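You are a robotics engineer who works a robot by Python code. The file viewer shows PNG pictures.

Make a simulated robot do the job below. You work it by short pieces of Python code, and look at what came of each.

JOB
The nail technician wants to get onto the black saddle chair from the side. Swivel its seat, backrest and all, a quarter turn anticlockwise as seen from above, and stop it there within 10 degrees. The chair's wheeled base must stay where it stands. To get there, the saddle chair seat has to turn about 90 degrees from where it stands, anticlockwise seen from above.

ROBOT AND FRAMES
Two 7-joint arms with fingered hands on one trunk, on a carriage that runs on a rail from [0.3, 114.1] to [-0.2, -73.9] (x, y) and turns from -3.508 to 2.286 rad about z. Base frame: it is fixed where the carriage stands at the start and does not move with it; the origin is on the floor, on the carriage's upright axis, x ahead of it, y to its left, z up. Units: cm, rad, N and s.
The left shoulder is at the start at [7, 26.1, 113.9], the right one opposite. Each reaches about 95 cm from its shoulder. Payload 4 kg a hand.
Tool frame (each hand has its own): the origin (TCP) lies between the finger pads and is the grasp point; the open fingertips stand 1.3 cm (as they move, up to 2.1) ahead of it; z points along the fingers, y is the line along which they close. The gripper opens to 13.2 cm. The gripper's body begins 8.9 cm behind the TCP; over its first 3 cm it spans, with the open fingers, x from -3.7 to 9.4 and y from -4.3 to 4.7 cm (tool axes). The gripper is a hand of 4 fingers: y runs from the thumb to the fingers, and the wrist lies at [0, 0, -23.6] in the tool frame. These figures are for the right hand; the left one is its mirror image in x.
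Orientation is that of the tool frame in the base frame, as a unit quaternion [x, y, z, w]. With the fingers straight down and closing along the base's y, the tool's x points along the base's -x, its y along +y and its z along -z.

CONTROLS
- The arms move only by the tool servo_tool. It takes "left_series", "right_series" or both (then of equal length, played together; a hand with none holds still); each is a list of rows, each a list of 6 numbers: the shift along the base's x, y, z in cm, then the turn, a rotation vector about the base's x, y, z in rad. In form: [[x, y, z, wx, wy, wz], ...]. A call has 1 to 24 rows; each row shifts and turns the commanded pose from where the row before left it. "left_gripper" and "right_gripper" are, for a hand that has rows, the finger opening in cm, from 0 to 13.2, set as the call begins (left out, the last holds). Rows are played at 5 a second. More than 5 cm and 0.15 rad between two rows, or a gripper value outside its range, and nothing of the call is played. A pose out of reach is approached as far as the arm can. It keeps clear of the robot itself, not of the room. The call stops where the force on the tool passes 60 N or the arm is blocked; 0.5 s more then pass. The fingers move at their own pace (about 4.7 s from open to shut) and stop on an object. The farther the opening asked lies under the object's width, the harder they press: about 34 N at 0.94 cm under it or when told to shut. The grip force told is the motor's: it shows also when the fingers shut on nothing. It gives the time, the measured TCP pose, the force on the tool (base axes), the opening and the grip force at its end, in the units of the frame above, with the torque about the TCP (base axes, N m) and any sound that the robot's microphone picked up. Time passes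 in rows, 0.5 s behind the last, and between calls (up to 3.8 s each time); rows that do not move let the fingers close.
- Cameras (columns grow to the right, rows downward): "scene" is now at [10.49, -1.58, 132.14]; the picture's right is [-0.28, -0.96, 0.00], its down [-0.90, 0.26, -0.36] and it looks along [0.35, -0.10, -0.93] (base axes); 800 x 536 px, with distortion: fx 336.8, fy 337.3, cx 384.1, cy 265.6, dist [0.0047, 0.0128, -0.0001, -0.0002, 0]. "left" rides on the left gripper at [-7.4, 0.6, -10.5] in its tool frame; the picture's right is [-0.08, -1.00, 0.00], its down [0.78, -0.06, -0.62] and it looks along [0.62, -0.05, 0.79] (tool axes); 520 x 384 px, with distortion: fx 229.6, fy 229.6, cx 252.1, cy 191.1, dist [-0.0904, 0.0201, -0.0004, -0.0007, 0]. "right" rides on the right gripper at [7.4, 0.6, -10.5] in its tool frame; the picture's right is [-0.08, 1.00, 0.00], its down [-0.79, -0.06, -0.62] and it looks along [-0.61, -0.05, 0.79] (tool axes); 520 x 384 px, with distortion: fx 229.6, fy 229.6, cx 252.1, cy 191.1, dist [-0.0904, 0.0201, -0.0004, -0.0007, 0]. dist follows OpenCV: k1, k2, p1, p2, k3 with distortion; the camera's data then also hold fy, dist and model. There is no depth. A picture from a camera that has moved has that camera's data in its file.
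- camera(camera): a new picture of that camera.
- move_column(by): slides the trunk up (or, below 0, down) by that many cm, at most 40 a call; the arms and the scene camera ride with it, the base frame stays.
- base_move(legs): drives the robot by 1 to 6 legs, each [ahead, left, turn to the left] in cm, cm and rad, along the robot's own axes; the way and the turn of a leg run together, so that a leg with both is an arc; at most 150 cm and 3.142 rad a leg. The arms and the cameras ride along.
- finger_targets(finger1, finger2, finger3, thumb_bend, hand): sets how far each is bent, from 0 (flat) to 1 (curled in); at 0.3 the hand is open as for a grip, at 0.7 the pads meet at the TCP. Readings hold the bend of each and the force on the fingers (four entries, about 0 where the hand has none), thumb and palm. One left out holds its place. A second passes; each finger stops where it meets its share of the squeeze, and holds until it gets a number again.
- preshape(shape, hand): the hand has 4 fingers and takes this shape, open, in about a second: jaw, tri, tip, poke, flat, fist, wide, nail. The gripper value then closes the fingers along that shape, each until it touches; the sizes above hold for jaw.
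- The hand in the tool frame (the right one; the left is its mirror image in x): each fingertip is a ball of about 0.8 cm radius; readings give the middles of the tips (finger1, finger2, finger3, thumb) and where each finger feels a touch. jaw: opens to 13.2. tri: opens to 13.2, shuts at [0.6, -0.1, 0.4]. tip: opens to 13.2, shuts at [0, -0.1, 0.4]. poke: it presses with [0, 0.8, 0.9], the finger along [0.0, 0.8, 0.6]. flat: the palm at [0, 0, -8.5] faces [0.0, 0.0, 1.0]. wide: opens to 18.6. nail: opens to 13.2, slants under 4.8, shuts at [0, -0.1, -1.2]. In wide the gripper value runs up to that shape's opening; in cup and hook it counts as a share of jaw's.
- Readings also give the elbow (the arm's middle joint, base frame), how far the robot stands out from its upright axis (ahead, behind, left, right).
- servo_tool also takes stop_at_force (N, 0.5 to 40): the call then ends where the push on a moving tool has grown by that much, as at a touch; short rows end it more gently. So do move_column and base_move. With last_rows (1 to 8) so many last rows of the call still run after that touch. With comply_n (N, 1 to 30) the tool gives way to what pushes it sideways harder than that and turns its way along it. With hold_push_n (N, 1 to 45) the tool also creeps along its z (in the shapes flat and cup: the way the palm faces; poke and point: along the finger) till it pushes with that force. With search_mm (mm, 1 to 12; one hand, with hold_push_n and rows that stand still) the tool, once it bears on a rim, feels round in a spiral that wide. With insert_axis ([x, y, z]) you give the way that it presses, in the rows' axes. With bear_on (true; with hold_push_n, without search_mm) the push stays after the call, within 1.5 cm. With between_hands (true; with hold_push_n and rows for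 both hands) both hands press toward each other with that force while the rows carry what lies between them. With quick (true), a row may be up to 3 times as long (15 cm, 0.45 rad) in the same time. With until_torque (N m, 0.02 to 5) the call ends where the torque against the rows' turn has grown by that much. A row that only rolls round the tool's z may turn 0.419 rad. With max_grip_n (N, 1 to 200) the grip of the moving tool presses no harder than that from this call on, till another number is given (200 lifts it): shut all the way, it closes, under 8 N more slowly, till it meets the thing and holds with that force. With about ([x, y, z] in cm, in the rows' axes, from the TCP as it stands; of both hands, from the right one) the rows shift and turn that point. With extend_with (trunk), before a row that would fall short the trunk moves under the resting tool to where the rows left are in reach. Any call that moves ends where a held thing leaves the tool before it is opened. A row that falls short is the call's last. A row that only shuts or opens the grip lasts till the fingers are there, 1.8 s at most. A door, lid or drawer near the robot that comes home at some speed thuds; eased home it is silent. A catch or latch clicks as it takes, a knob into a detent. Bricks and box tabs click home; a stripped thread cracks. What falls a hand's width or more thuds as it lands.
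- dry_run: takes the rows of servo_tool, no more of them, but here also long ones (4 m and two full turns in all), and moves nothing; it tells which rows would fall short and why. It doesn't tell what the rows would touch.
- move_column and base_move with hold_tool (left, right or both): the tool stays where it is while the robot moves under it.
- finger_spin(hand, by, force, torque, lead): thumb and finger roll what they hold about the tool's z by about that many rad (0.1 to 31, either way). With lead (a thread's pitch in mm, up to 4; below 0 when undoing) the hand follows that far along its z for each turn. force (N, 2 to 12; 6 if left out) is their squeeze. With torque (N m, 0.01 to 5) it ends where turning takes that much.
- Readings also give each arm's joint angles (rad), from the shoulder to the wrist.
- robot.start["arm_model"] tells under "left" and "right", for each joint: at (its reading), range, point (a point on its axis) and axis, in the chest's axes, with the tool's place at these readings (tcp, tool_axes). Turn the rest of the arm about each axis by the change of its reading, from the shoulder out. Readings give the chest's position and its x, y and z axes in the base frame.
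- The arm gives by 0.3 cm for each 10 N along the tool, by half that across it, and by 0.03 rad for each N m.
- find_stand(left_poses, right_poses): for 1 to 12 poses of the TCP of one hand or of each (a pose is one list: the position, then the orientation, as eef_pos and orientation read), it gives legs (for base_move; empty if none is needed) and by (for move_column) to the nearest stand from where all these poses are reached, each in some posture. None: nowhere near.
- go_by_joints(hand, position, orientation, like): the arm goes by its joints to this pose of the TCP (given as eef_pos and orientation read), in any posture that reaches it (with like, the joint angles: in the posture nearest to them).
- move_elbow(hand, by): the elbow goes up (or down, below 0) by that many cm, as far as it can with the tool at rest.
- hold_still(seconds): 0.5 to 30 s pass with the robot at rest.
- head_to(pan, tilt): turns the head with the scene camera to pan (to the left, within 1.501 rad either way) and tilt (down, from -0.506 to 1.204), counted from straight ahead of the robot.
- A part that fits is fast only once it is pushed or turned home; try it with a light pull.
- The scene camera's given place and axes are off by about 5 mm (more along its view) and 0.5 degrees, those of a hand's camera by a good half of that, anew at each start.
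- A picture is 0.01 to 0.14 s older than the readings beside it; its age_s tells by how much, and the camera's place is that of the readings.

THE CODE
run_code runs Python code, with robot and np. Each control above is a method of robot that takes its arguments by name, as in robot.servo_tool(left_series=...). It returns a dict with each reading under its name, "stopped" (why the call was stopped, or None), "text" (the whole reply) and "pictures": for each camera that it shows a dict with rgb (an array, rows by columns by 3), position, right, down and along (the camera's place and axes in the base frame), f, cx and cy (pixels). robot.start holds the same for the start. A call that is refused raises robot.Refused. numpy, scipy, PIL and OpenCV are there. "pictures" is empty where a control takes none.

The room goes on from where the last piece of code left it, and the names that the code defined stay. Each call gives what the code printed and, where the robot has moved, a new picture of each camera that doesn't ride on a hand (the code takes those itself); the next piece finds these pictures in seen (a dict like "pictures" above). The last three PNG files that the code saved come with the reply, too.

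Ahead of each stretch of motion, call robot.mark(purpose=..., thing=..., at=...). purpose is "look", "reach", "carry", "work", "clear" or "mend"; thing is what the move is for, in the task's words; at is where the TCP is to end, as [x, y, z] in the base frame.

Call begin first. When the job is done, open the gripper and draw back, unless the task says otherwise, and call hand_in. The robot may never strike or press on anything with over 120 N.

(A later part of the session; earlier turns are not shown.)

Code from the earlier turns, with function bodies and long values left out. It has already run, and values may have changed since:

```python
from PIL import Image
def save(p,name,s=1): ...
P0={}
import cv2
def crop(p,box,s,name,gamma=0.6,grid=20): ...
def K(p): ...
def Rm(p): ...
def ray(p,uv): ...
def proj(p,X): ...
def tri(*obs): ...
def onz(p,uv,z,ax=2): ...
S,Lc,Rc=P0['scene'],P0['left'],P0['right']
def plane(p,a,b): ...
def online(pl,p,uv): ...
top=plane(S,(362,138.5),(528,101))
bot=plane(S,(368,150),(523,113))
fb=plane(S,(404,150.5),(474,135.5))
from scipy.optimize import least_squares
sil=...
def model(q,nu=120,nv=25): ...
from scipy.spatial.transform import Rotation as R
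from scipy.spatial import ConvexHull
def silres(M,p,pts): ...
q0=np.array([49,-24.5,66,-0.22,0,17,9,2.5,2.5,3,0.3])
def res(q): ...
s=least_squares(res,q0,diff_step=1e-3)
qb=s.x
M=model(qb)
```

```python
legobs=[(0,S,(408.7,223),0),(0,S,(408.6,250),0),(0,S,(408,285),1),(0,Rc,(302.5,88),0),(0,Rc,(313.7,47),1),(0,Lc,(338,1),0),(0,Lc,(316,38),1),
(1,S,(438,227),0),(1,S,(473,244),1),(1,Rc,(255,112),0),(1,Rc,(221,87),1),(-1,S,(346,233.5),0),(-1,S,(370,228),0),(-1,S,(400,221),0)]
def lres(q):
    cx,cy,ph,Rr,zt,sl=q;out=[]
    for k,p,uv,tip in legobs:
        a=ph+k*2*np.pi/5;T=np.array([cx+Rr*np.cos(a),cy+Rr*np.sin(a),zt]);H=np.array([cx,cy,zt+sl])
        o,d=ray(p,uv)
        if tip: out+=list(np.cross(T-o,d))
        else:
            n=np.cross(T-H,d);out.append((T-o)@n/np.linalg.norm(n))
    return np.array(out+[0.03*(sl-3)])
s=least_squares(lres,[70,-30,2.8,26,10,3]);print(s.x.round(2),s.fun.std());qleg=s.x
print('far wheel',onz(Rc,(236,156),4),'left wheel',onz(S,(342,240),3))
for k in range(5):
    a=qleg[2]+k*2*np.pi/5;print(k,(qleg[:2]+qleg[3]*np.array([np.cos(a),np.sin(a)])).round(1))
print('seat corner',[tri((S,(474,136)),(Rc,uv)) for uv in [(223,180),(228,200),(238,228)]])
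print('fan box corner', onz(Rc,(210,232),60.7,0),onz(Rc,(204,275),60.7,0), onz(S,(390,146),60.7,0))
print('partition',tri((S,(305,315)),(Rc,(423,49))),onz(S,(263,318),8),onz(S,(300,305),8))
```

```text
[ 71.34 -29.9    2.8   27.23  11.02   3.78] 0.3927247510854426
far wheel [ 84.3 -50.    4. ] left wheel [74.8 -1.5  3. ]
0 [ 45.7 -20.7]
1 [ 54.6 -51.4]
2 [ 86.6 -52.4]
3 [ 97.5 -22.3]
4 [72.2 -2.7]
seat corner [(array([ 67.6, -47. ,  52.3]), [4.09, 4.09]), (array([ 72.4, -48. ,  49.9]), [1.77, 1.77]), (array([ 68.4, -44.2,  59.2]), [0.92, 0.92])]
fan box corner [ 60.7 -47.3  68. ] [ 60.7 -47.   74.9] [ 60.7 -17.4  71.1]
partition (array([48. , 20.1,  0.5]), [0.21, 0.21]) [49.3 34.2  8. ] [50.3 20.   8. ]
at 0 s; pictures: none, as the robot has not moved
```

```python
from scipy.spatial import cKDTree
from scipy.interpolate import CubicSpline
from scipy.spatial.transform import Slerp
AX=np.array([71.0,-29.9,0]);yaw0=-0.23
inw=np.array([np.cos(yaw0),np.sin(yaw0),0]);psh=np.array([np.sin(yaw0),-np.cos(yaw0),0]);up=np.array([0,0,1.])
MB=model(qb,240,61);tb=cKDTree(MB)
endp=MB[np.argmin(MB@psh)];print('end',endp)
zt=0.5*inw+0.42*psh-0.76*up;zt/=np.linalg.norm(zt)
pp=psh-zt*(psh@zt);pp/=np.linalg.norm(pp)
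# push direction in the tool's xy plane
def mkR(ang):
    x=R.from_rotvec(-ang*zt).apply(pp);return R.from_matrix(np.stack([x,np.cross(zt,x),zt],1))
Rc0=mkR(np.arctan2(-0.79,-0.62));print(Rc0.as_matrix().round(2))
def hand(op):
    S_=[];ty=0.8+op/2
    for x in(-2.3,0,2.3):
        for a,b in[((x,ty,.5),(x,2.8+op*.27,-3.5)),((x,2.8+op*.27,-3.5),(x,3.6,-9))]:
            for t in np.linspace(0,1,5):S_.append(list(np.array(a)*(1-t)+np.array(b)*t)+[0.85 if (a[2]>0 and t==0) else 1.1])
    for a,b in[((0,-ty-.2,.4),(0,-2.8-op*.27,-3.5)),((0,-2.8-op*.27,-3.5),(0,-3.6,-9))]:
        for t in np.linspace(0,1,5):S_.append(list(np.array(a)*(1-t)+np.array(b)*t)+[0.85 if (a[2]>0 and t==0) else 1.1])
    S_+=[[0,0,-11.5,5],[0,0,-16,4],[0,0,-23.6,7],[7.4,.6,-10.5,2.5]]
    return np.array(S_)
def boxd(P,lo,hi): return np.linalg.norm(np.maximum(np.maximum(np.array(lo)-P,P-np.array(hi)),0),axis=1)
boxes={'desk':([54,-150,78.5],[110,20,83]),'fan':([60,-47.3,67.5],[85,-16,79]),'brk':([53.5,-18.2,74.8],[55,-15.7,83]),'cab':([52,-120,5],[110,-79,79]),'part':([49,19.5,0],[120,35,200]),'leg':([54,11,0],[60,17,79])}
def clear(p,Rr,op,th=0):
    H=hand(op);P=Rr.apply(H[:,:3])+p
    Pb=R.from_rotvec([0,0,-th]).apply(P-AX)+AX
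    d=tb.query(Pb)[0]-H[:,3]
    o={'back':round(float(d.min()),1),'i':int(d.argmin())}
    for k,(lo,hi) in boxes.items():o[k]=round(float((boxd(P,lo,hi)-H[:,3]).min()),1)
    return o
notch=np.array([-1.15,-0.1,0.45])
pc0=endp-0.6*psh-Rc0.apply(notch);print(pc0,clear(pc0,Rc0,0))
print('tips',(Rc0.apply([[0,-1,.4],[-2.3,.8,.5],[0,.8,.5],[2.3,.8,.5]])+pc0-endp)@np.stack([inw,psh,up],1))
def arc(th):
    Z=R.from_rotvec([0,0,th]);return Z.apply(pc0-AX)+AX,Z*Rc0
for d in range(0,100,15):
    p,Rr=arc(np.radians(d));print(d,p.round(1),(p+Rr.apply([0,0,-23.6])).round(1),clear(p,Rr,0,np.radians(d)))
AM=robot.start['arm_model'];CH=np.array(robot.start['chest position'])
def fk(h,q):
    m=AM[h];Rr=np.eye(3);t=np.zeros(3);pts=[]
    for i in range(7):
        p=np.array(m['point'][i]);pts.append(Rr@p+t+CH)
        Ri=R.from_rotvec(np.array(m['axis'][i])*(q[i]-m['at'][i])).as_matrix()
        t=Rr@(p-Ri@p)+t;Rr=Rr@Ri
    return Rr@np.array(m['tcp'])+t+CH,R.from_matrix(Rr@np.array(m['tool_axes']).T),np.array(pts)
def ik(h,p,Rr,q0):
    rg=np.array(AM[h]['range'])
    def f(q):
        a,b,_=fk(h,q);return np.r_[a-p,30*(b*Rr.inv()).as_rotvec(),0.3*(q-q0)]
    return least_squares(f,np.clip(q0,rg[:,0]+1e-3,rg[:,1]-1e-3),bounds=(rg[:,0],rg[:,1])).x
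st=robot.start
pr=np.array(st['right_eef_pos']);Rr0=R.from_quat(st['right_orientation']);pl=np.array(st['left_eef_pos']);Rl0=R.from_quat(st['left_orientation'])
pre=pc0-3.5*psh-0.5*inw
def bez(P,t):
    P=[np.array(x,float) for x in P]
    while len(P)>1:P=[a*(1-t)+b*t for a,b in zip(P[:-1],P[1:])]
    return P[0]
sm=lambda t:np.clip(t,0,1)**2*(3-2*np.clip(t,0,1))
N=24;ts=np.arange(N+1)/N
sl=Slerp([0,1],R.concatenate([Rr0,Rc0]))
RP=[(bez([pr,[41,-28,86],[46,-8,88],[48,-2,76],pre],sm(t)),sl(sm((t-.1)/.85))) for t in ts]
lend=np.array([32,29,69.])
LP=[(bez([pl,[33,8,70.5],lend],sm(t/0.75)),Rl0) for t in ts]
q=np.array(st['right_joint angles']);ql=np.array(st['left_joint angles'])
for i,((p,Rr),(p2,R2)) in enumerate(zip(RP,LP)):
    q=ik('right',p,Rr,q);ql=ik('left',p2,R2,ql)
    if i%2==0:print(i,p.round(1),clear(p,Rr,max(0,13.2*(1-i*.2/4.7))),q.round(2),fk('right',q)[2][3].round(),'L',fk('left',ql)[2][3].round(),'ww',np.linalg.norm(fk('right',q)[2][5]-fk('left',ql)[2][5]).round())
print(ql)
for d in range(0,100,10):
    p,Rr=arc(np.radians(d));q=ik('right',p,Rr,q);print(d,q.round(2),fk('right',q)[2][3].round(),np.linalg.norm(fk('right',q)[0]-p).round(2))
def rows(PP): return [list(map(float,np.r_[b[0]-a[0],(b[1]*a[1].inv()).as_rotvec()])) for a,b in zip(PP[:-1],PP[1:])]
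rr,lr=rows(RP),rows(LP)
print(np.linalg.norm(np.array(rr)[:,:3],axis=1).max(),np.linalg.norm(np.array(rr)[:,3:],axis=1).max())
print(robot.dry_run(right_series=rr,left_series=lr)['text'])
full=RP[::2]+[arc(np.radians(d)) for d in range(0,100,10)]
print(robot.dry_run(right_series=rows(full),left_series=rows(LP[::2]+[LP[-1]]*10))['text'])
```

```text
end [52.14335451 -9.05235564 66.8763903 ]
[[-0.37  0.84  0.39]
 [ 0.66  0.54 -0.52]
 [-0.65  0.06 -0.76]]
[51.75899798 -7.41701442 66.47825499] {'back': -0.1, 'i': 0, 'desk': 2.5, 'fan': 8.9, 'brk': 8.9, 'cab': 69.4, 'part': 9.0, 'leg': 7.0}
tips [[-1.24445661 -0.62276628 -0.7653819 ]
 [ 1.24445661 -0.57723372  0.7653819 ]
 [ 0.06004679 -1.86644756 -0.72629537]
 [-1.12436303 -3.1556614  -2.21797263]]
0 [51.8 -7.4 66.5] [42.5  4.9 84.4] {'back': -0.1, 'i': 0, 'desk': 2.5, 'fan': 8.9, 'brk': 8.9, 'cab': 69.4, 'part': 9.0, 'leg': 7.0}
15 [ 46.6 -13.2  66.5] [34.5 -3.7 84.4] {'back': -0.1, 'i': 0, 'desk': 7.9, 'fan': 10.7, 'brk': 7.2, 'cab': 64.2, 'part': 20.3, 'leg': 18.0}
30 [ 43.1 -20.   66.5] [ 29.  -14.   84.4] {'back': -0.1, 'i': 0, 'desk': 11.7, 'fan': 13.9, 'brk': 9.4, 'cab': 57.6, 'part': 32.0, 'leg': 28.3}
45 [ 41.5 -27.6  66.5] [ 26.3 -25.4  84.4] {'back': -0.1, 'i': 0, 'desk': 13.5, 'fan': 15.5, 'brk': 13.2, 'cab': 49.7, 'part': 43.3, 'leg': 37.0}
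60 [ 41.9 -35.3  66.5] [ 26.6 -37.1  84.4] {'back': -0.1, 'i': 0, 'desk': 13.6, 'fan': 15.2, 'brk': 18.4, 'cab': 41.2, 'part': 51.8, 'leg': 44.5}
75 [ 44.3 -42.7  66.5] [ 30.  -48.4  84.4] {'back': -0.1, 'i': 0, 'desk': 12.0, 'fan': 13.1, 'brk': 23.8, 'cab': 31.1, 'part': 59.1, 'leg': 51.5}
90 [ 48.5 -49.1  66.5] [ 36.2 -58.4  84.4] {'back': -0.1, 'i': 0, 'desk': 6.9, 'fan': 9.3, 'brk': 29.0, 'cab': 19.5, 'part': 65.7, 'leg': 57.5}
0 [ 44.  -40.   79.8] {'back': 2.1, 'i': 0, 'desk': 6.6, 'fan': 12.6, 'brk': 15.2, 'cab': 31.6, 'part': 51.3, 'leg': 43.4} [ 0.65  1.26 -0.88  2.29  1.25 -1.58 -0.64] [ 17. -61. 104.] L [40. 30. 97.] ww 38.0
2 [ 43.8 -39.   80.3] {'back': 2.5, 'i': 0, 'desk': 6.8, 'fan': 12.9, 'brk': 14.9, 'cab': 33.1, 'part': 50.8, 'leg': 43.0} [ 0.66  1.25 -0.88  2.31  1.25 -1.6  -0.61] [ 17. -61. 104.] L [40. 30. 97.] ww 38.0
4 [ 43.4 -36.2  81.5] {'back': 3.5, 'i': 0, 'desk': 7.1, 'fan': 13.4, 'brk': 13.1, 'cab': 36.6, 'part': 48.6, 'leg': 40.9} [ 0.69  1.2  -0.89  2.37  1.24 -1.66 -0.51] [ 19. -60. 103.] L [40. 33. 97.] ww 37.0
6 [ 43.2 -31.6  82.9] {'back': 4.8, 'i': 0, 'desk': 7.0, 'fan': 13.6, 'brk': 9.9, 'cab': 41.8, 'part': 44.0, 'leg': 37.2} [ 0.73  1.09 -0.91  2.45  1.19 -1.77 -0.3 ] [ 21. -58. 101.] L [39. 36. 97.] ww 36.0
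8 [ 43.4 -25.7  84. ] {'back': 6.0, 'i': 0, 'desk': 6.5, 'fan': 13.2, 'brk': 6.5, 'cab': 48.3, 'part': 37.5, 'leg': 32.2} [ 0.79  0.9  -0.99  2.49  1.09 -1.92 -0.03] [ 26. -54.  97.] L [37. 41. 97.] ww 35.0
10 [ 44.3 -19.3  84. ] {'back': 6.7, 'i': 0, 'desk': 5.3, 'fan': 12.1, 'brk': 4.8, 'cab': 55.2, 'part': 30.0, 'leg': 26.5} [ 0.93  0.71 -1.21  2.47  0.99 -2.01  0.27] [ 32. -48.  97.] L [35. 46. 98.] ww 33.0
12 [ 45.5 -13.2  82.6] {'back': 6.9, 'i': 30, 'desk': 3.7, 'fan': 11.6, 'brk': 5.6, 'cab': 61.7, 'part': 22.7, 'leg': 20.5} [ 1.08  0.53 -1.46  2.36  0.92 -2.01  0.58] [ 37. -42.  98.] L [ 31.  51. 100.] ww 30.0
14 [46.9 -8.5 79.9] {'back': 5.7, 'i': 30, 'desk': 2.3, 'fan': 12.1, 'brk': 8.3, 'cab': 66.9, 'part': 16.5, 'leg': 14.9} [ 1.13  0.35 -1.63  2.2   0.86 -2.01  0.81] [ 40. -36.  99.] L [ 27.  55. 102.] ww 28.0
16 [48.4 -5.4 76.3] {'back': 4.6, 'i': 30, 'desk': 1.1, 'fan': 12.9, 'brk': 9.7, 'cab': 70.5, 'part': 11.7, 'leg': 11.1} [ 1.12  0.22 -1.73  2.01  0.78 -2.01  0.96] [ 40. -31.  97.] L [ 24.  58. 104.] ww 26.0
18 [49.8 -3.9 72.6] {'back': 3.8, 'i': 30, 'desk': 1.1, 'fan': 13.0, 'brk': 10.8, 'cab': 72.5, 'part': 8.5, 'leg': 8.4} [ 1.07  0.12 -1.79  1.83  0.71 -1.99  1.05] [ 39. -28.  95.] L [ 23.  59. 105.] ww 24.0
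20 [50.9 -3.6 69.4] {'back': 3.5, 'i': 30, 'desk': 1.6, 'fan': 12.5, 'brk': 11.3, 'cab': 73.2, 'part': 6.6, 'leg': 6.7} [ 1.03  0.06 -1.83  1.67  0.66 -1.96  1.11] [ 39. -25.  94.] L [ 23.  59. 105.] ww 24.0
22 [51.8 -3.8 67.2] {'back': 3.4, 'i': 30, 'desk': 2.2, 'fan': 11.9, 'brk': 11.7, 'cab': 73.3, 'part': 5.8, 'leg': 6.1} [ 1.01  0.03 -1.86  1.57  0.64 -1.93  1.13] [ 38. -24.  93.] L [ 23.  59. 105.] ww 24.0
24 [52.1 -3.9 66.5] {'back': 3.3, 'i': 0, 'desk': 2.2, 'fan': 11.6, 'brk': 11.8, 'cab': 72.9, 'part': 5.7, 'leg': 5.6} [ 1.    0.03 -1.87  1.54  0.63 -1.91  1.13] [ 38. -24.  93.] L [ 23.  59. 105.] ww 25.0
[ 1.05784979  1.13949282 -1.67710359  2.1905044  -2.10201352  1.24928837
 -0.41707734]
0 [ 1.01  0.12 -1.87  1.64  0.61 -1.91  1.14] [ 38. -28.  93.] 0.0
10 [ 1.02  0.27 -1.98  1.89  0.49 -1.9   1.12] [ 37. -33.  94.] 0.0
20 [ 1.04  0.42 -2.12  2.08  0.33 -1.83  1.07] [ 36. -39.  95.] 0.0
30 [ 1.09  0.59 -2.28  2.21  0.12 -1.71  0.99] [ 35. -45.  97.] 0.0
40 [ 1.15  0.78 -2.44  2.26 -0.11 -1.52  0.89] [ 32. -51. 100.] 0.0
50 [ 1.24  0.99 -2.57  2.23 -0.34 -1.23  0.77] [ 27. -56. 104.] 0.0
60 [ 1.29  1.22 -2.57  2.13 -0.52 -0.86  0.65] [ 20. -61. 107.] 0.0
70 [ 1.35  1.38 -2.52  1.96 -0.72 -0.46  0.65] [ 15. -62. 109.] 0.0
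80 [ 1.64  1.36 -2.57  1.72 -2.04 -0.06  1.94] [ 16. -62. 112.] 0.1
90 [ 1.66  1.26 -2.57  1.57 -2.86 -0.23  2.73] [ 20. -61. 113.] 1.11
3.2741301050750455 0.09043588931195463
every row is in reach
left fingertips at the last pose, as now bent (base frame): [[34.3, 36.4, 68.5], [32.0, 36.4, 68.5], [29.7, 36.3, 68.5], [32.0, 21.4, 68.6]]
right fingertips at the last pose, as now bent (base frame): [[57.6, 1.4, 65.0], [58.4, -0.2, 66.5], [59.3, -1.7, 68.0], [45.9, -8.1, 65.7]]
right hand would fall short: row 21 (row 21: the arm can't take that pose from this posture; short by 0.7 cm and 0.035 rad; another posture of the arm reaches the last pose; with extend_with the robot looks for a place from which the rows are in reach)
left fingertips at the last pose, as now bent (base frame): [[34.3, 36.3, 68.5], [32.0, 36.3, 68.5], [29.7, 36.3, 68.5], [32.0, 21.3, 68.6]]
right fingertips at the last pose, as now bent (base frame): [[43.2, -43.5, 65.0], [44.8, -42.7, 66.5], [46.3, -41.8, 68.0], [52.7, -55.3, 65.7]]
at 0 s; pictures: scene
```

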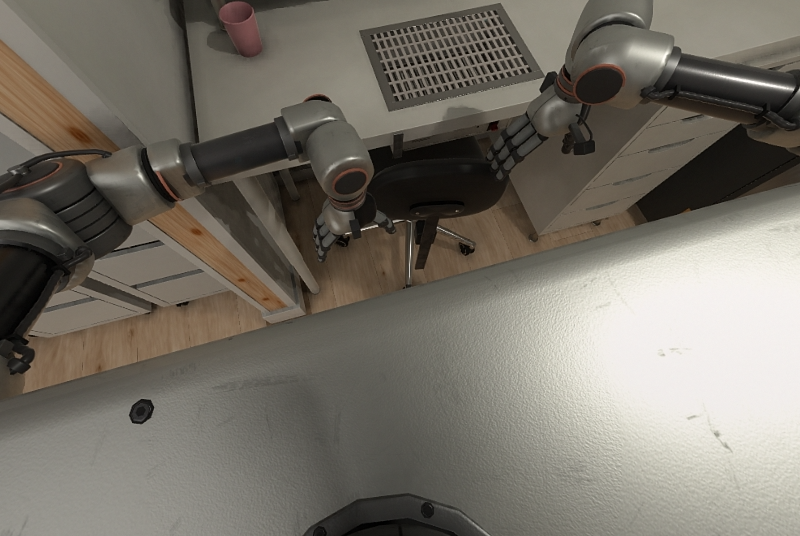

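```python
def ori(th):
    u=th/(np.pi/2)
    z=(0.62*(1-u)+0.05*u)*inw+(0.30*(1-u)+0.5*u)*psh-(0.72*(1-u)+0.86*u)*up;z/=np.linalg.norm(z)
    pp=psh-z*(psh@z);pp/=np.linalg.norm(pp)
    x=R.from_rotvec(-np.arctan2(-0.79,-0.62)*z).apply(pp)
    return R.from_matrix(np.stack([x,np.cross(z,x),z],1))
def arc(th):
    Z=R.from_rotvec([0,0,th]);O=ori(max(th,0));p=endp-0.6*psh-O.apply(notch)
    return Z.apply(p-AX)+AX,Z*O
pc0,Rc0=arc(0)
pre=pc0-3.2*psh-0.5*inw
sl=Slerp([0,1],R.concatenate([Rr0,Rc0]))
RP=[(bez([pr,[41,-29,86],[42,-8,86],[45,-2,73],pre],sm(t)),sl(sm((t-.05)/.8))) for t in ts]
lend=np.array([32,30,69.])
LP=[(bez([pl,[32,8,70.5],lend],sm(t/0.7)),Rl0) for t in ts]
q=np.array(st['right_joint angles']);ql=np.array(st['left_joint angles'])
for i,((p,Rr),(p2,R2)) in enumerate(zip(RP,LP)):
    q=ik('right',p,Rr,q);ql=ik('left',p2,R2,ql)
    if i%2==0:print(i,p.round(1),clear(p,Rr,max(0,13.2*(1-i*.2/4.7))),q.round(2),fk('right',q)[2][3].round(),'L',fk('left',ql)[2][3].round(),'ww',np.linalg.norm(fk('right',q)[2][5]-fk('left',ql)[2][5]).round())
for d in range(0,100,10):
    p,Rr=arc(np.radians(d));q=ik('right',p,Rr,q);print(d,p.round(1),q.round(2),fk('right',q)[2][3].round(),np.linalg.norm(fk('right',q)[0]-p).round(2),clear(p,Rr,0,np.radians(d)))
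rr,lr=rows(RP),rows(LP)
print(np.linalg.norm(np.array(rr)[:,:3],axis=1).max(),np.linalg.norm(np.array(rr)[:,3:],axis=1).max())
print(robot.dry_run(right_series=rr,left_series=lr)['text'])
full=RP[::2]+[arc(np.radians(d)) for d in range(0,101,10)]
print(robot.dry_run(right_series=rows(full),left_series=rows(LP[::2]+[LP[-1]]*11))['text'])
```

```text
0 [ 44.  -40.   79.8] {'back': 2.1, 'i': 0, 'desk': 6.6, 'fan': 12.6, 'brk': 15.2, 'cab': 31.6, 'part': 51.3, 'leg': 43.4} [ 0.65  1.26 -0.88  2.29  1.25 -1.58 -0.64] [ 17. -61. 104.] L [40. 30. 97.] ww 38.0
2 [ 43.8 -39.1  80.2] {'back': 2.5, 'i': 0, 'desk': 6.8, 'fan': 12.9, 'brk': 14.9, 'cab': 33.1, 'part': 50.9, 'leg': 43.1} [ 0.66  1.25 -0.88  2.31  1.25 -1.59 -0.61] [ 17. -61. 104.] L [40. 30. 97.] ww 38.0
4 [ 43.3 -36.4  81.4] {'back': 3.5, 'i': 0, 'desk': 7.0, 'fan': 13.3, 'brk': 13.3, 'cab': 36.4, 'part': 48.9, 'leg': 41.2} [ 0.66  1.22 -0.89  2.39  1.21 -1.63 -0.46] [ 18. -60. 103.] L [40. 33. 97.] ww 38.0
6 [ 42.7 -32.   82.7] {'back': 4.8, 'i': 0, 'desk': 7.2, 'fan': 13.7, 'brk': 10.4, 'cab': 41.7, 'part': 44.6, 'leg': 37.8} [ 0.68  1.13 -0.91  2.5   1.1  -1.72 -0.22] [ 20. -59. 101.] L [38. 37. 97.] ww 37.0
8 [ 42.4 -26.1  83.4] {'back': 5.9, 'i': 0, 'desk': 7.1, 'fan': 13.7, 'brk': 7.4, 'cab': 48.2, 'part': 38.5, 'leg': 33.0} [ 0.58  0.82 -0.84  2.51  0.89 -2.01 -0.04] [ 24. -52.  93.] L [36. 42. 98.] ww 36.0
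10 [ 42.5 -19.6  82.9] {'back': 6.5, 'i': 0, 'desk': 6.6, 'fan': 13.3, 'brk': 6.1, 'cab': 55.3, 'part': 31.7, 'leg': 27.1} [ 0.85  0.71 -1.28  2.51  0.75 -2.01  0.39] [ 30. -48.  95.] L [33. 48. 99.] ww 34.0
12 [ 43.3 -13.5  81.1] {'back': 6.5, 'i': 0, 'desk': 5.8, 'fan': 13.0, 'brk': 6.7, 'cab': 61.9, 'part': 25.1, 'leg': 21.3} [ 1.08  0.54 -1.66  2.46  0.69 -2.01  0.82] [ 36. -43.  98.] L [ 29.  54. 101.] ww 32.0
14 [44.5 -8.7 78.2] {'back': 6.0, 'i': 0, 'desk': 4.8, 'fan': 13.5, 'brk': 8.8, 'cab': 67.3, 'part': 19.5, 'leg': 16.1} [ 1.16  0.34 -1.85  2.29  0.67 -2.01  1.1 ] [ 40. -36.  99.] L [ 25.  57. 104.] ww 29.0
16 [46.2 -5.6 74.6] {'back': 5.3, 'i': 0, 'desk': 3.8, 'fan': 14.1, 'brk': 10.3, 'cab': 70.8, 'part': 15.3, 'leg': 12.5} [ 1.13  0.2  -1.92  2.08  0.62 -2.01  1.24] [ 40. -31.  97.] L [ 22.  59. 105.] ww 27.0
18 [48.2 -4.1 71.2] {'back': 4.4, 'i': 30, 'desk': 3.7, 'fan': 13.8, 'brk': 10.9, 'cab': 72.5, 'part': 12.3, 'leg': 10.3} [ 1.09  0.12 -1.96  1.89  0.57 -1.98  1.3 ] [ 39. -28.  96.] L [ 22.  59. 105.] ww 25.0
20 [50.  -3.8 68.6] {'back': 3.6, 'i': 30, 'desk': 3.9, 'fan': 12.9, 'brk': 11.3, 'cab': 73.1, 'part': 10.5, 'leg': 8.8} [ 1.07  0.09 -1.99  1.76  0.55 -1.92  1.31] [ 39. -26.  95.] L [ 22.  59. 105.] ww 25.0
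22 [51.4 -4.  67. ] {'back': 3.2, 'i': 30, 'desk': 3.6, 'fan': 11.9, 'brk': 11.5, 'cab': 73.0, 'part': 9.8, 'leg': 8.1} [ 1.06  0.08 -2.01  1.69  0.53 -1.86  1.29] [ 39. -26.  95.] L [ 22.  59. 105.] ww 26.0
24 [52.  -4.2 66.5] {'back': 3.0, 'i': 0, 'desk': 3.5, 'fan': 11.4, 'brk': 11.4, 'cab': 72.6, 'part': 9.6, 'leg': 7.9} [ 1.06  0.08 -2.01  1.67  0.53 -1.83  1.29] [ 39. -26.  94.] L [ 22.  59. 105.] ww 27.0
0 [51.7 -7.4 66.5] [ 1.07  0.16 -2.03  1.75  0.5  -1.83  1.3 ] [ 39. -29.  95.] 0.0 {'back': -0.1, 'i': 0, 'desk': 3.7, 'fan': 9.0, 'brk': 8.8, 'cab': 69.4, 'part': 12.4, 'leg': 10.5}
10 [ 48.1 -11.1  66.5] [ 1.1   0.3  -2.11  1.96  0.44 -1.8   1.24] [ 39. -34.  96.] 0.0 {'back': -0.1, 'i': 0, 'desk': 6.8, 'fan': 9.8, 'brk': 7.2, 'cab': 66.1, 'part': 19.1, 'leg': 16.6}
20 [ 45.2 -15.4  66.5] [ 1.14  0.43 -2.22  2.13  0.34 -1.73  1.15] [ 38. -39.  98.] 0.0 {'back': -0.1, 'i': 0, 'desk': 9.4, 'fan': 11.8, 'brk': 7.4, 'cab': 62.0, 'part': 25.6, 'leg': 22.5}
30 [ 43.1 -20.1  66.6] [ 1.2   0.57 -2.35  2.24  0.23 -1.63  1.02] [ 36. -44. 100.] 0.0 {'back': -0.0, 'i': 0, 'desk': 11.4, 'fan': 13.8, 'brk': 9.2, 'cab': 57.4, 'part': 31.8, 'leg': 28.1}
40 [ 41.8 -25.1  66.6] [ 1.28  0.72 -2.49  2.29  0.11 -1.48  0.86] [ 34. -49. 103.] 0.0 {'back': 0.0, 'i': 0, 'desk': 12.7, 'fan': 15.1, 'brk': 11.3, 'cab': 52.4, 'part': 37.7, 'leg': 33.4}
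50 [ 41.4 -30.2  66.6] [ 1.34  0.91 -2.57  2.3   0.   -1.32  0.61] [ 30. -54. 106.] 0.0 {'back': 0.1, 'i': 0, 'desk': 13.4, 'fan': 15.5, 'brk': 14.1, 'cab': 47.2, 'part': 43.1, 'leg': 38.2}
60 [ 41.9 -35.4  66.7] [ 1.37  1.09 -2.57  2.26 -0.05 -1.12  0.31] [ 25. -58. 108.] 0.0 {'back': 0.0, 'i': 0, 'desk': 13.1, 'fan': 15.1, 'brk': 17.3, 'cab': 41.9, 'part': 48.2, 'leg': 42.9}
70 [ 43.2 -40.4  66.7] [ 1.43  1.23 -2.57  2.19 -0.04 -0.93  0.01] [ 20. -61. 109.] 0.0 {'back': 0.0, 'i': 0, 'desk': 11.6, 'fan': 13.9, 'brk': 20.5, 'cab': 36.6, 'part': 53.0, 'leg': 47.3}
80 [ 45.5 -45.   66.8] [ 1.49  1.31 -2.57  2.09  0.01 -0.75 -0.28] [ 18. -62. 110.] 0.0 {'back': 0.0, 'i': 0, 'desk': 9.3, 'fan': 11.9, 'brk': 23.7, 'cab': 31.5, 'part': 57.3, 'leg': 51.2}
90 [ 48.5 -49.2  66.8] [ 1.54  1.33 -2.57  1.96  0.09 -0.58 -0.56] [ 17. -62. 111.] 0.0 {'back': 0.0, 'i': 0, 'desk': 6.4, 'fan': 9.2, 'brk': 26.9, 'cab': 26.9, 'part': 61.3, 'leg': 54.7}
3.296639747812785 0.09721828908671667
right hand would fall short: row 7, 8, 9, 10 (row 7: joint 4, 6 at its end (1 is at the shoulder); short by 1.5 cm and 0.052 rad; another posture of the arm reaches the last pose; with extend_with the robot looks for a place from which the rows are in reach)
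left fingertips at the last pose, as now bent (base frame): [[34.3, 37.3, 68.4], [32.0, 37.3, 68.4], [29.7, 37.3, 68.4], [32.0, 22.3, 68.6]]
right fingertips at the last pose, as now bent (base frame): [[57.2, 1.5, 66.2], [58.0, 0.0, 67.7], [58.7, -1.6, 69.2], [46.3, -8.7, 64.4]]
right hand would fall short: row 4, 5, 6, 7 (row 4: joint 4, 6 at its end (1 is at the shoulder); short by 4.5 cm and 0.122 rad; another posture of the arm reaches the last pose; with extend_with the robot looks for a place from which the rows are in reach)
left fingertips at the last pose, as now bent (base frame): [[34.3, 37.3, 68.5], [32.0, 37.3, 68.5], [29.7, 37.3, 68.5], [32.0, 22.3, 68.6]]
right fingertips at the last pose, as now bent (base frame): [[46.4, -49.8, 62.6], [47.7, -48.1, 63.3], [49.0, -46.3, 64.0], [57.2, -57.7, 69.6]]
at 0 s; pictures: scene
```

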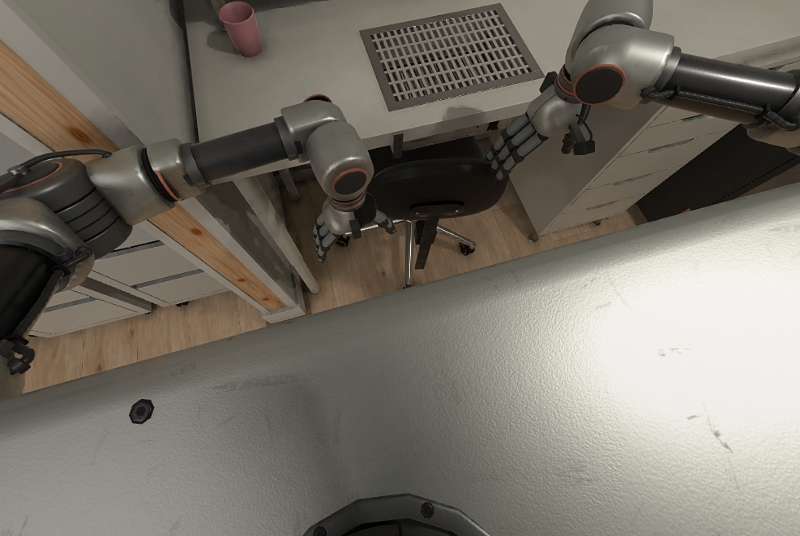

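```python
RP=[(bez([pr,[42.5,-29,83],[43,-7,83],[45,-2,71],pre],sm(t)),sl(sm((t-.22)/.7))) for t in ts]
q=np.array(st['right_joint angles']);ql=np.array(st['left_joint angles'])
for i,((p,Rr),(p2,R2)) in enumerate(zip(RP,LP)):
    q=ik('right',p,Rr,q);ql=ik('left',p2,R2,ql)
    if i%2==0:print(i,p.round(1),clear(p,Rr,max(0,13.2*(1-i*.2/5.2))),q.round(2),'ww',np.linalg.norm(fk('right',q)[2][5]-fk('left',ql)[2][5]).round())
rr=rows(RP)
print(np.linalg.norm(np.array(rr)[:,:3],axis=1).max(),np.linalg.norm(np.array(rr)[:,3:],axis=1).max())
print(robot.dry_run(right_series=rr,left_series=lr)['text'])
full=RP[::2]+[arc(np.radians(d)) for d in range(0,101,10)]
print(robot.dry_run(right_series=rows(full),left_series=rows(LP[::2]+[LP[-1]]*11))['text'])
```

```text
0 [ 44.  -40.   79.8] {'back': 2.1, 'i': 0, 'desk': 6.6, 'fan': 12.6, 'brk': 15.2, 'cab': 31.6, 'part': 51.3, 'leg': 43.4} [ 0.65  1.26 -0.88  2.29  1.25 -1.58 -0.64] ww 38.0
2 [ 43.9 -39.1  80. ] {'back': 2.3, 'i': 0, 'desk': 6.7, 'fan': 12.8, 'brk': 14.8, 'cab': 33.0, 'part': 50.8, 'leg': 43.0} [ 0.66  1.24 -0.89  2.3   1.25 -1.6  -0.61] ww 38.0
4 [ 43.7 -36.4  80.6] {'back': 2.6, 'i': 0, 'desk': 6.9, 'fan': 13.1, 'brk': 13.0, 'cab': 36.1, 'part': 48.6, 'leg': 40.9} [ 0.68  1.19 -0.9   2.34  1.24 -1.65 -0.54] ww 38.0
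6 [ 43.4 -31.9  81.2] {'back': 3.2, 'i': 0, 'desk': 7.2, 'fan': 13.5, 'brk': 10.0, 'cab': 41.1, 'part': 44.6, 'leg': 37.0} [ 0.72  1.09 -0.92  2.39  1.22 -1.74 -0.42] ww 38.0
8 [ 43.2 -25.9  81.3] {'back': 3.8, 'i': 0, 'desk': 7.0, 'fan': 13.3, 'brk': 6.9, 'cab': 47.5, 'part': 38.7, 'leg': 31.8} [ 0.75  0.93 -0.99  2.44  1.12 -1.83 -0.2 ] ww 37.0
10 [ 43.4 -19.3  80.6] {'back': 4.2, 'i': 0, 'desk': 6.4, 'fan': 12.6, 'brk': 6.0, 'cab': 54.5, 'part': 31.9, 'leg': 26.0} [ 0.76  0.73 -1.11  2.45  0.92 -1.94  0.05] ww 36.0
12 [ 44.  -13.1  78.8] {'back': 4.6, 'i': 0, 'desk': 5.5, 'fan': 12.9, 'brk': 7.4, 'cab': 61.2, 'part': 25.4, 'leg': 20.5} [ 0.77  0.54 -1.29  2.37  0.68 -2.01  0.29] ww 34.0
14 [45.  -8.3 76. ] {'back': 4.8, 'i': 30, 'desk': 4.4, 'fan': 14.0, 'brk': 9.8, 'cab': 66.7, 'part': 20.0, 'leg': 15.8} [ 0.83  0.39 -1.5   2.23  0.51 -2.01  0.56] ww 32.0
16 [46.5 -5.3 73. ] {'back': 4.6, 'i': 30, 'desk': 3.9, 'fan': 14.5, 'brk': 11.1, 'cab': 70.3, 'part': 15.9, 'leg': 12.4} [ 0.84  0.27 -1.63  2.05  0.38 -2.01  0.76] ww 29.0
18 [48.3 -4.  70.1] {'back': 4.1, 'i': 30, 'desk': 3.9, 'fan': 14.0, 'brk': 11.7, 'cab': 72.1, 'part': 12.9, 'leg': 10.2} [ 0.81  0.18 -1.68  1.86  0.27 -2.    0.89] ww 26.0
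20 [50.1 -3.8 68. ] {'back': 3.4, 'i': 30, 'desk': 4.0, 'fan': 13.0, 'brk': 11.9, 'cab': 72.7, 'part': 10.8, 'leg': 8.9} [ 0.79  0.13 -1.71  1.71  0.22 -1.97  0.97] ww 26.0
22 [51.4 -4.  66.8] {'back': 2.9, 'i': 30, 'desk': 3.7, 'fan': 11.9, 'brk': 11.8, 'cab': 72.8, 'part': 9.8, 'leg': 8.1} [ 0.79  0.11 -1.72  1.62  0.2  -1.94  1.  ] ww 26.0
24 [52.  -4.2 66.5] {'back': 2.9, 'i': 30, 'desk': 3.5, 'fan': 11.5, 'brk': 11.6, 'cab': 72.9, 'part': 9.6, 'leg': 7.9} [ 0.79  0.11 -1.72  1.6   0.2  -1.92  1.  ] ww 27.0
3.361999984790099 0.1111333959846245
every row is in reach
left fingertips at the last pose, as now bent (base frame): [[34.3, 37.3, 68.4], [32.0, 37.3, 68.4], [29.7, 37.3, 68.4], [32.0, 22.3, 68.6]]
right fingertips at the last pose, as now bent (base frame): [[57.2, 1.5, 66.2], [57.9, 0.0, 67.7], [58.7, -1.6, 69.2], [46.3, -8.8, 64.4]]
every row is in reach
left fingertips at the last pose, as now bent (base frame): [[34.3, 37.3, 68.5], [32.0, 37.3, 68.5], [29.7, 37.3, 68.5], [32.0, 22.3, 68.6]]
right fingertips at the last pose, as now bent (base frame): [[46.3, -49.8, 62.6], [47.7, -48.0, 63.3], [49.0, -46.3, 64.0], [57.2, -57.7, 69.6]]
at 0 s; pictures: scene
```

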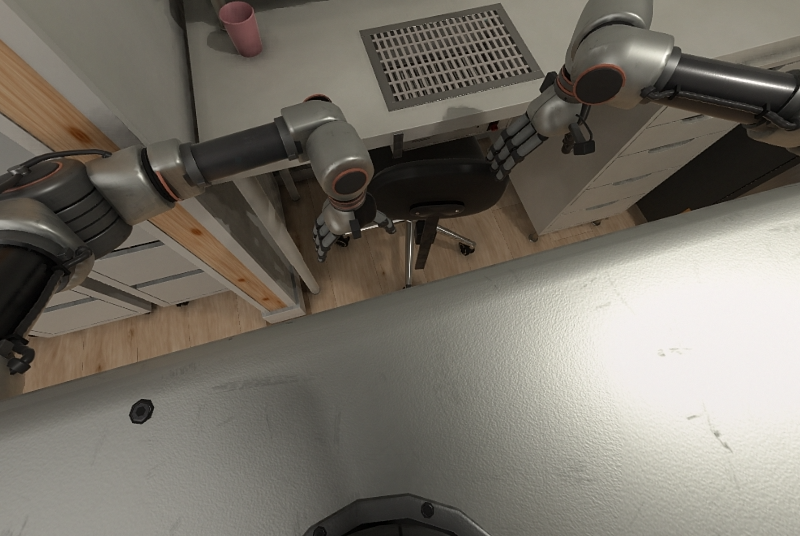

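```python
robot.mark(purpose='reach',thing="left end of the black saddle chair's backrest",at=[float(v) for v in pre.round(1)])
r=robot.servo_tool(right_series=rr,left_series=lr,right_gripper=0)
print(r['text'])
def snap():
    return {c:robot.camera(camera=c)['pictures'][c] for c in ['scene','right']}
P1=snap()
crop(P1['scene'],(290,90,570,310),5,'a.png')
crop(P1['right'],(0,0,520,384),2,'b.png',grid=40)
```

```text
time_s: 5.3
left_eef_pos: [32.02, 29.98, 68.99]
left_orientation: [-0.001, 1.0, 0.0, 0.001]
left_wrist_force: [-0.3, 0.5, -0.8]
left_moment: [-0.02, -0.02, -0.04]
left_grip_width: 13.2
left_finger_force: 0.1
left_shape: jaw
left_bend: [0.3, 0.3, 0.3, 0.3]
left_finger forces: [0.0, 0.1, 0.0, 0.0, 0.0, 0.1]
left_fingertips: [[-2.28, 7.39, 0.53], [-0.04, 7.36, 0.49], [2.26, 7.39, 0.52], [-0.03, -7.53, 0.39]]
left_joint angles: [1.061, 1.171, -1.682, 2.19, -2.094, 1.23, -0.449]
left_elbow: [21.96, 59.15, 105.2]
right_eef_pos: [52.01, -4.29, 66.41]
right_orientation: [0.447, 0.813, -0.067, 0.367]
right_wrist_force: [-0.2, 0.2, 0.0]
right_moment: [0.01, -0.01, -0.01]
right_grip_width: 0.01
right_finger_force: 0.5
right_shape: jaw
right_bend: [0.71, 0.71, 0.71, 0.7]
right_finger forces: [0.0, 0.0, 0.0, 0.0, 0.1, 0.1]
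right_fingertips: [[2.29, 0.4, 0.49], [0.02, 0.46, 0.52], [-2.32, 0.39, 0.45], [0.01, -1.16, 0.39]]
right_joint angles: [1.028, 0.086, -1.979, 1.662, 0.497, -1.852, 1.251]
right_elbow: [38.66, -26.26, 93.15]
left joints allow a turn about the tool's z of: [2.618, -3.491]
right joints allow a turn about the tool's z of: [2.618, -4.712]
trunk travel left (down, up): [-61.6, 32.4]
robot x, y, heading: [-0.03, -0.03, 0.001]
stands out: [55.2, 21.8, 135.1, 95.0]
chest position: [-0.05, -0.0, 113.91]
chest axes: [[1.0, 0.0, 0.0], [0.0, 1.0, -0.0001], [0.0, 0.0001, 1.0]]
head pan, tilt: [-0.281, 1.201]
at 5 s; pictures: scene, a.png, b.png
```

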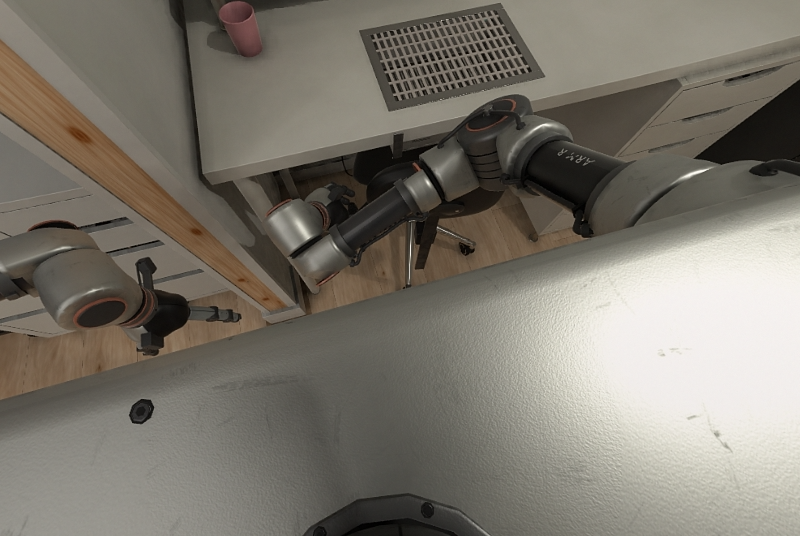

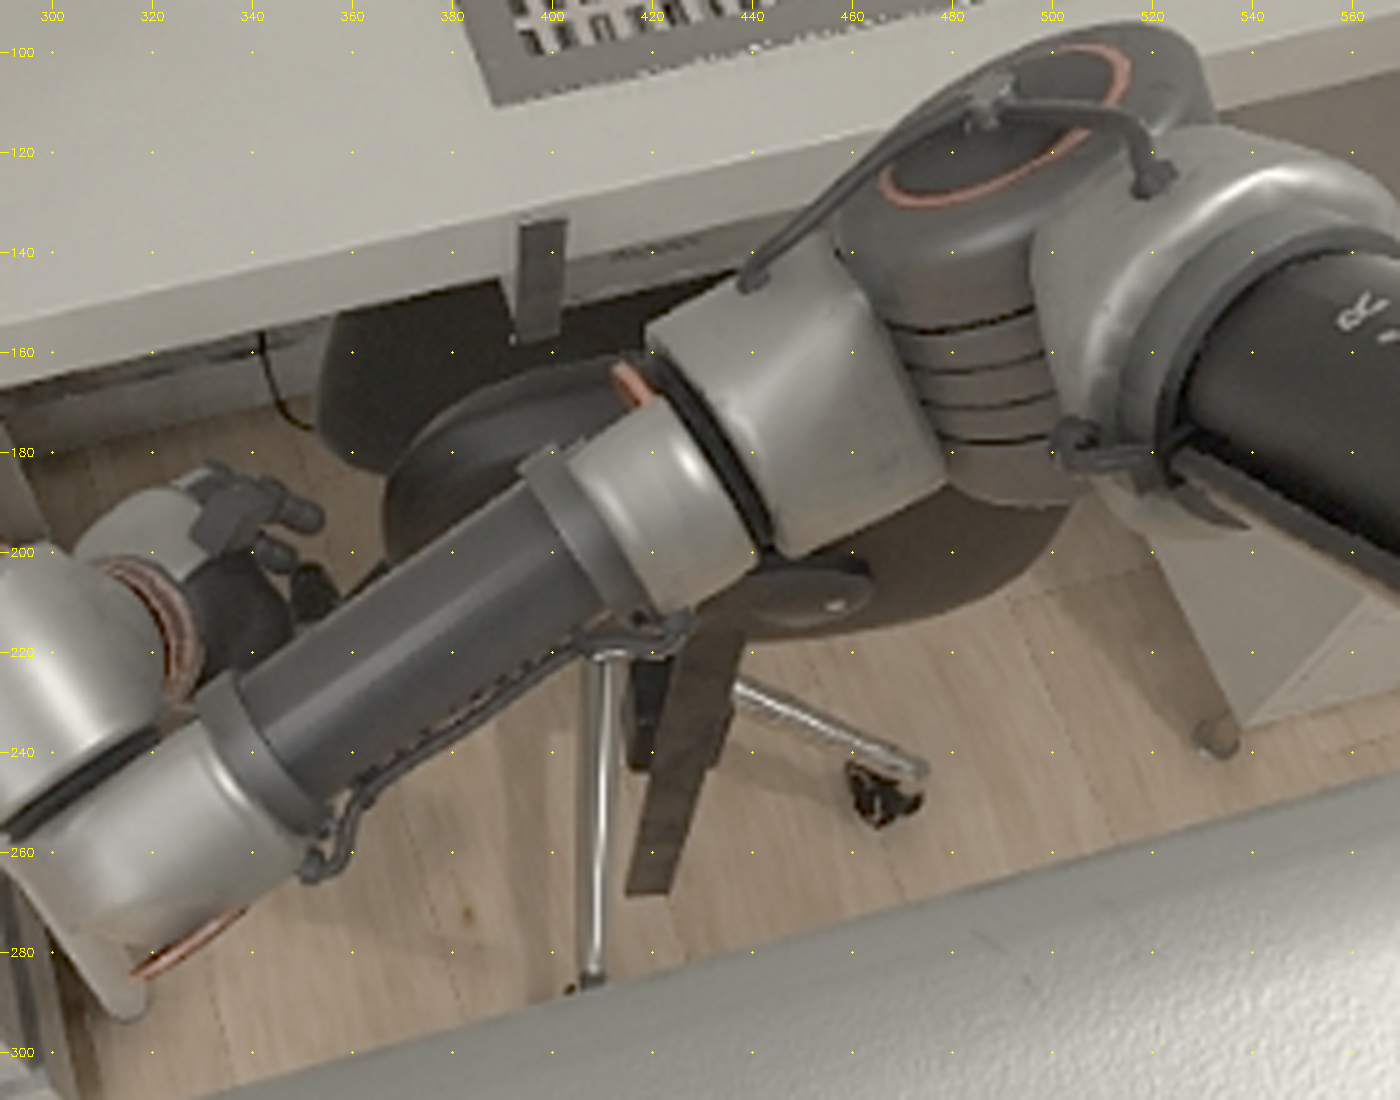

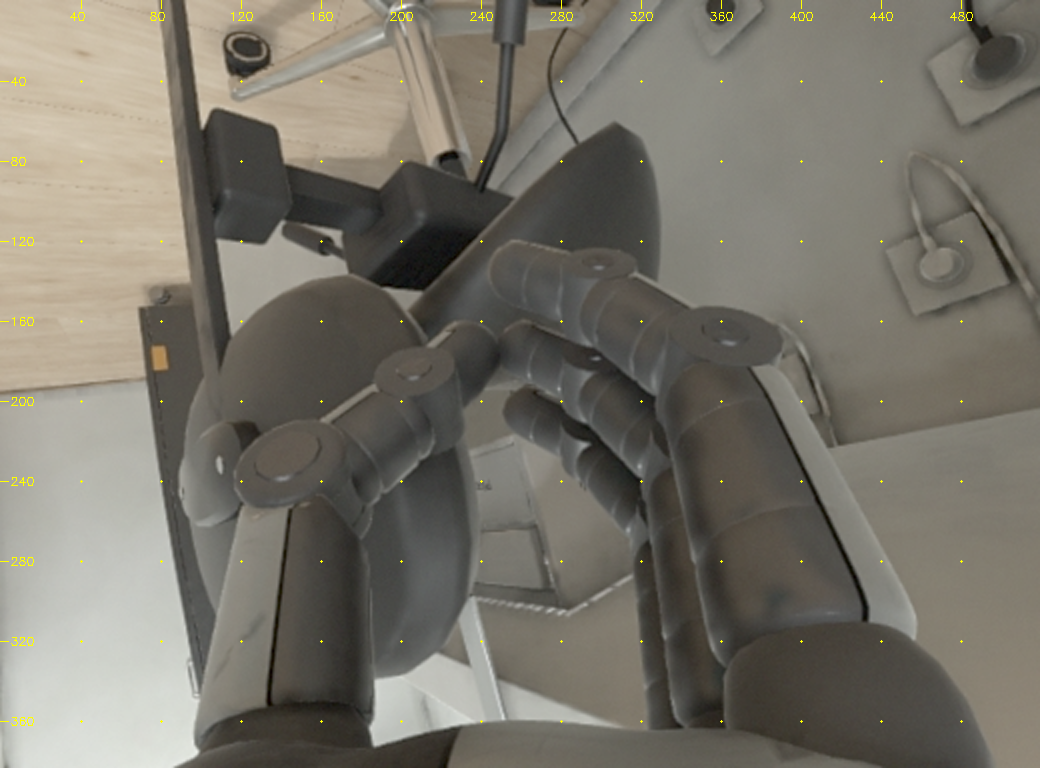

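```python
R1=P1['right']
sil1=[(R1,[(112,165),(125,152),(150,140.5),(174,137),(195,147),(210,166),(235,230),(238,265),(235,297),(222,320),(205,334),(190,338),(104,303),(97,270)]),(P1['scene'],[(366.3,191),(367.3,200),(367.5,185)])]
def res2(q):
    M=model(q);return np.concatenate([res(q)]+[silres(M,p,s_) for p,s_ in sil1])
s=least_squares(res2,qb,diff_step=1e-3);qb2=s.x;print(qb.round(2),qb2.round(2),np.abs(s.fun).max(),s.fun.std())
MB2=model(qb2,240,61);print(MB2[np.argmin(MB2@psh)],MB2.max(0))
legobs+=[(1,R1,(117,45),1),(1,R1,(180,23.5),0)]
def lres2(q):
    out=list(lres(q))
    for uv in [(204,10),(215,45),(225.5,76)]:
        o,d=ray(R1,uv);n=np.cross(d,up);out.append(1.5*(np.array([q[0],q[1],0])-o)@n/np.linalg.norm(n))
    return np.array(out)
s=least_squares(lres2,qleg);print(s.x.round(2),s.fun[-3:],s.fun.std())
print('screw',tri((S,(417,213)),(R1,(109.5,232)),(Rc,(441,106))))
a=cv2.resize(((R1['rgb']/255.)**0.6*255).astype(np.uint8),None,fx=2,fy=2)
for u in proj(R1,model(qb2)): cv2.circle(a,(int(u[0]*2+1),int(u[1]*2+1)),0,(0,255,0),-1)
for u in proj(R1,[endp]+[[*s.x[:2],z] for z in range(12,45,3)]): cv2.circle(a,(int(u[0]*2+1),int(u[1]*2+1)),3,(255,0,0),-1)
Image.fromarray(a).save('a.png')
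```

```text
[ 49.14 -24.43  66.91  -0.23  -0.07  15.66  10.14   3.95   2.76   2.62
  -0.51] [ 4.857e+01 -2.446e+01  6.721e+01 -2.200e-01 -2.000e-02  1.548e+01
  1.045e+01  3.120e+00  2.610e+00  3.070e+00 -7.000e-02] 0.6299716398991847 0.2067281219960867
[51.86976332 -9.33694935 67.21226883] [53.66276333 -9.23559009 77.66169917]
[ 71.77 -29.95   2.79  27.46   9.48   5.29] [-0.17039042  0.11725027  0.59993502] 0.4490078340950462
screw (array([ 45.3, -19.3,  65.7]), [0.17, 0.18, 0.07])
at 5 s; pictures: a.png
```

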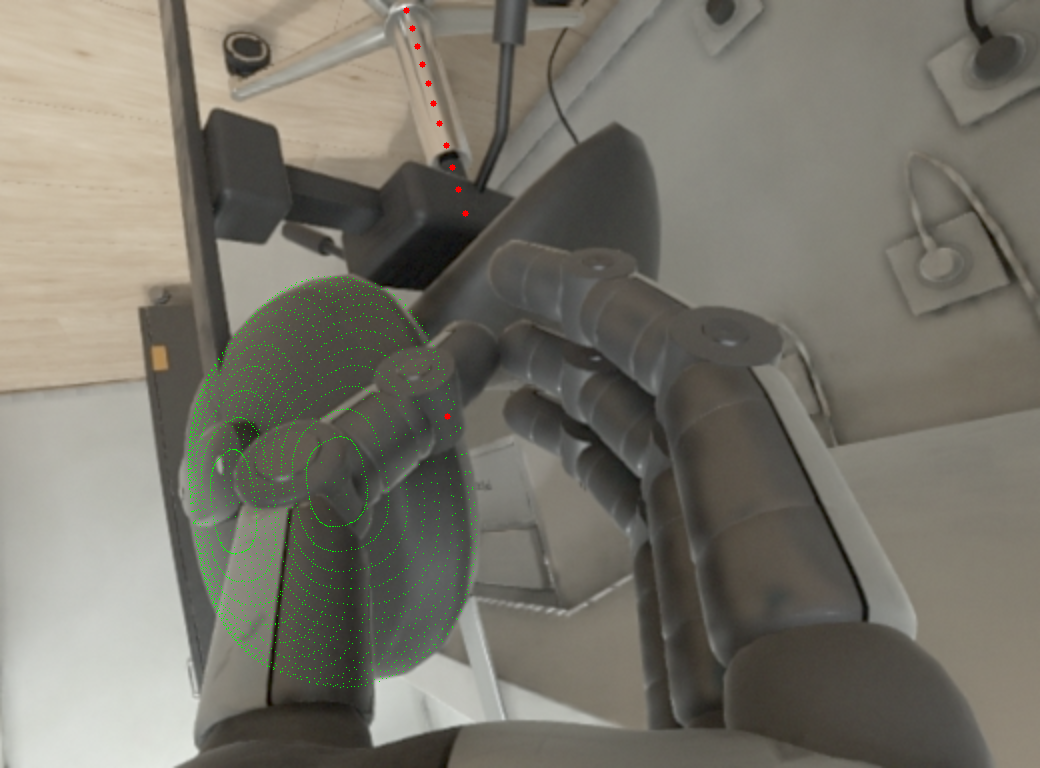

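```python
AX=np.array([71.5,-30.0,0]);endp=np.array([51.9,-9.3,67.1]);MB=MB2;tb=cKDTree(MB)
cur=RP[-1]
p0,O0=arc(0)
PP=[(cur[0]+(p0-cur[0])*t,O0) for t in np.linspace(0,1,5)]+[arc(np.radians(d)) for d in np.linspace(0,30,21)[1:]]
robot.mark(purpose='work',thing="black saddle chair's seat and backrest",at=[float(v) for v in arc(np.pi/2)[0].round(1)])
r=robot.servo_tool(right_series=rows(PP),stop_at_force=18)
def brief(r):
    print(r['stopped'],r['time_s'],{k:r[k] for k in r if k.startswith('right')},r['chest position'])
    print([l for l in r['text'].split('\n') if not l.startswith(('left','right','chest','trunk','stands','head','robot','time'))])
brief(r);print(PP[-1][0])
P2=snap()
crop(P2['scene'],(290,90,570,310),5,'a.png')
crop(P2['right'],(0,0,520,384),2,'b.png',grid=40)
```

```text
None 13.4 {'right_eef_pos': [42.73, -20.58, 66.65], 'right_orientation': [0.225, 0.922, -0.054, 0.31], 'right_wrist_force': [0.5, 0.9, -0.2], 'right_moment': [0.0, 0.02, 0.06], 'right_grip_width': 0.01, 'right_finger_force': 3.0, 'right_shape': 'jaw', 'right_bend': [0.74, 0.69, 0.73, 0.73], 'right_finger forces': [0.1, 0.0, 0.7, 0.0, 0.1, 0.0], 'right_fingertips': [[2.33, -0.24, 0.36], [0.02, 0.67, 0.83], [-2.34, 0.02, 0.54], [0.06, -0.59, -0.02]], 'right_touch': [None, None, [-2.32, -0.68, 0.72], None], 'right_joint angles': [1.101, 0.637, -2.246, 2.243, 0.169, -1.662, 0.925], 'right_elbow': [34.08, -46.29, 98.09], "right joints allow a turn about the tool's z of": [3.665, -4.189]} [-0.04, -0.08, 113.78]
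[]
[ 42.98545437 -20.66497278  66.7850796 ]
at 13 s; pictures: scene, a.png, b.png
```

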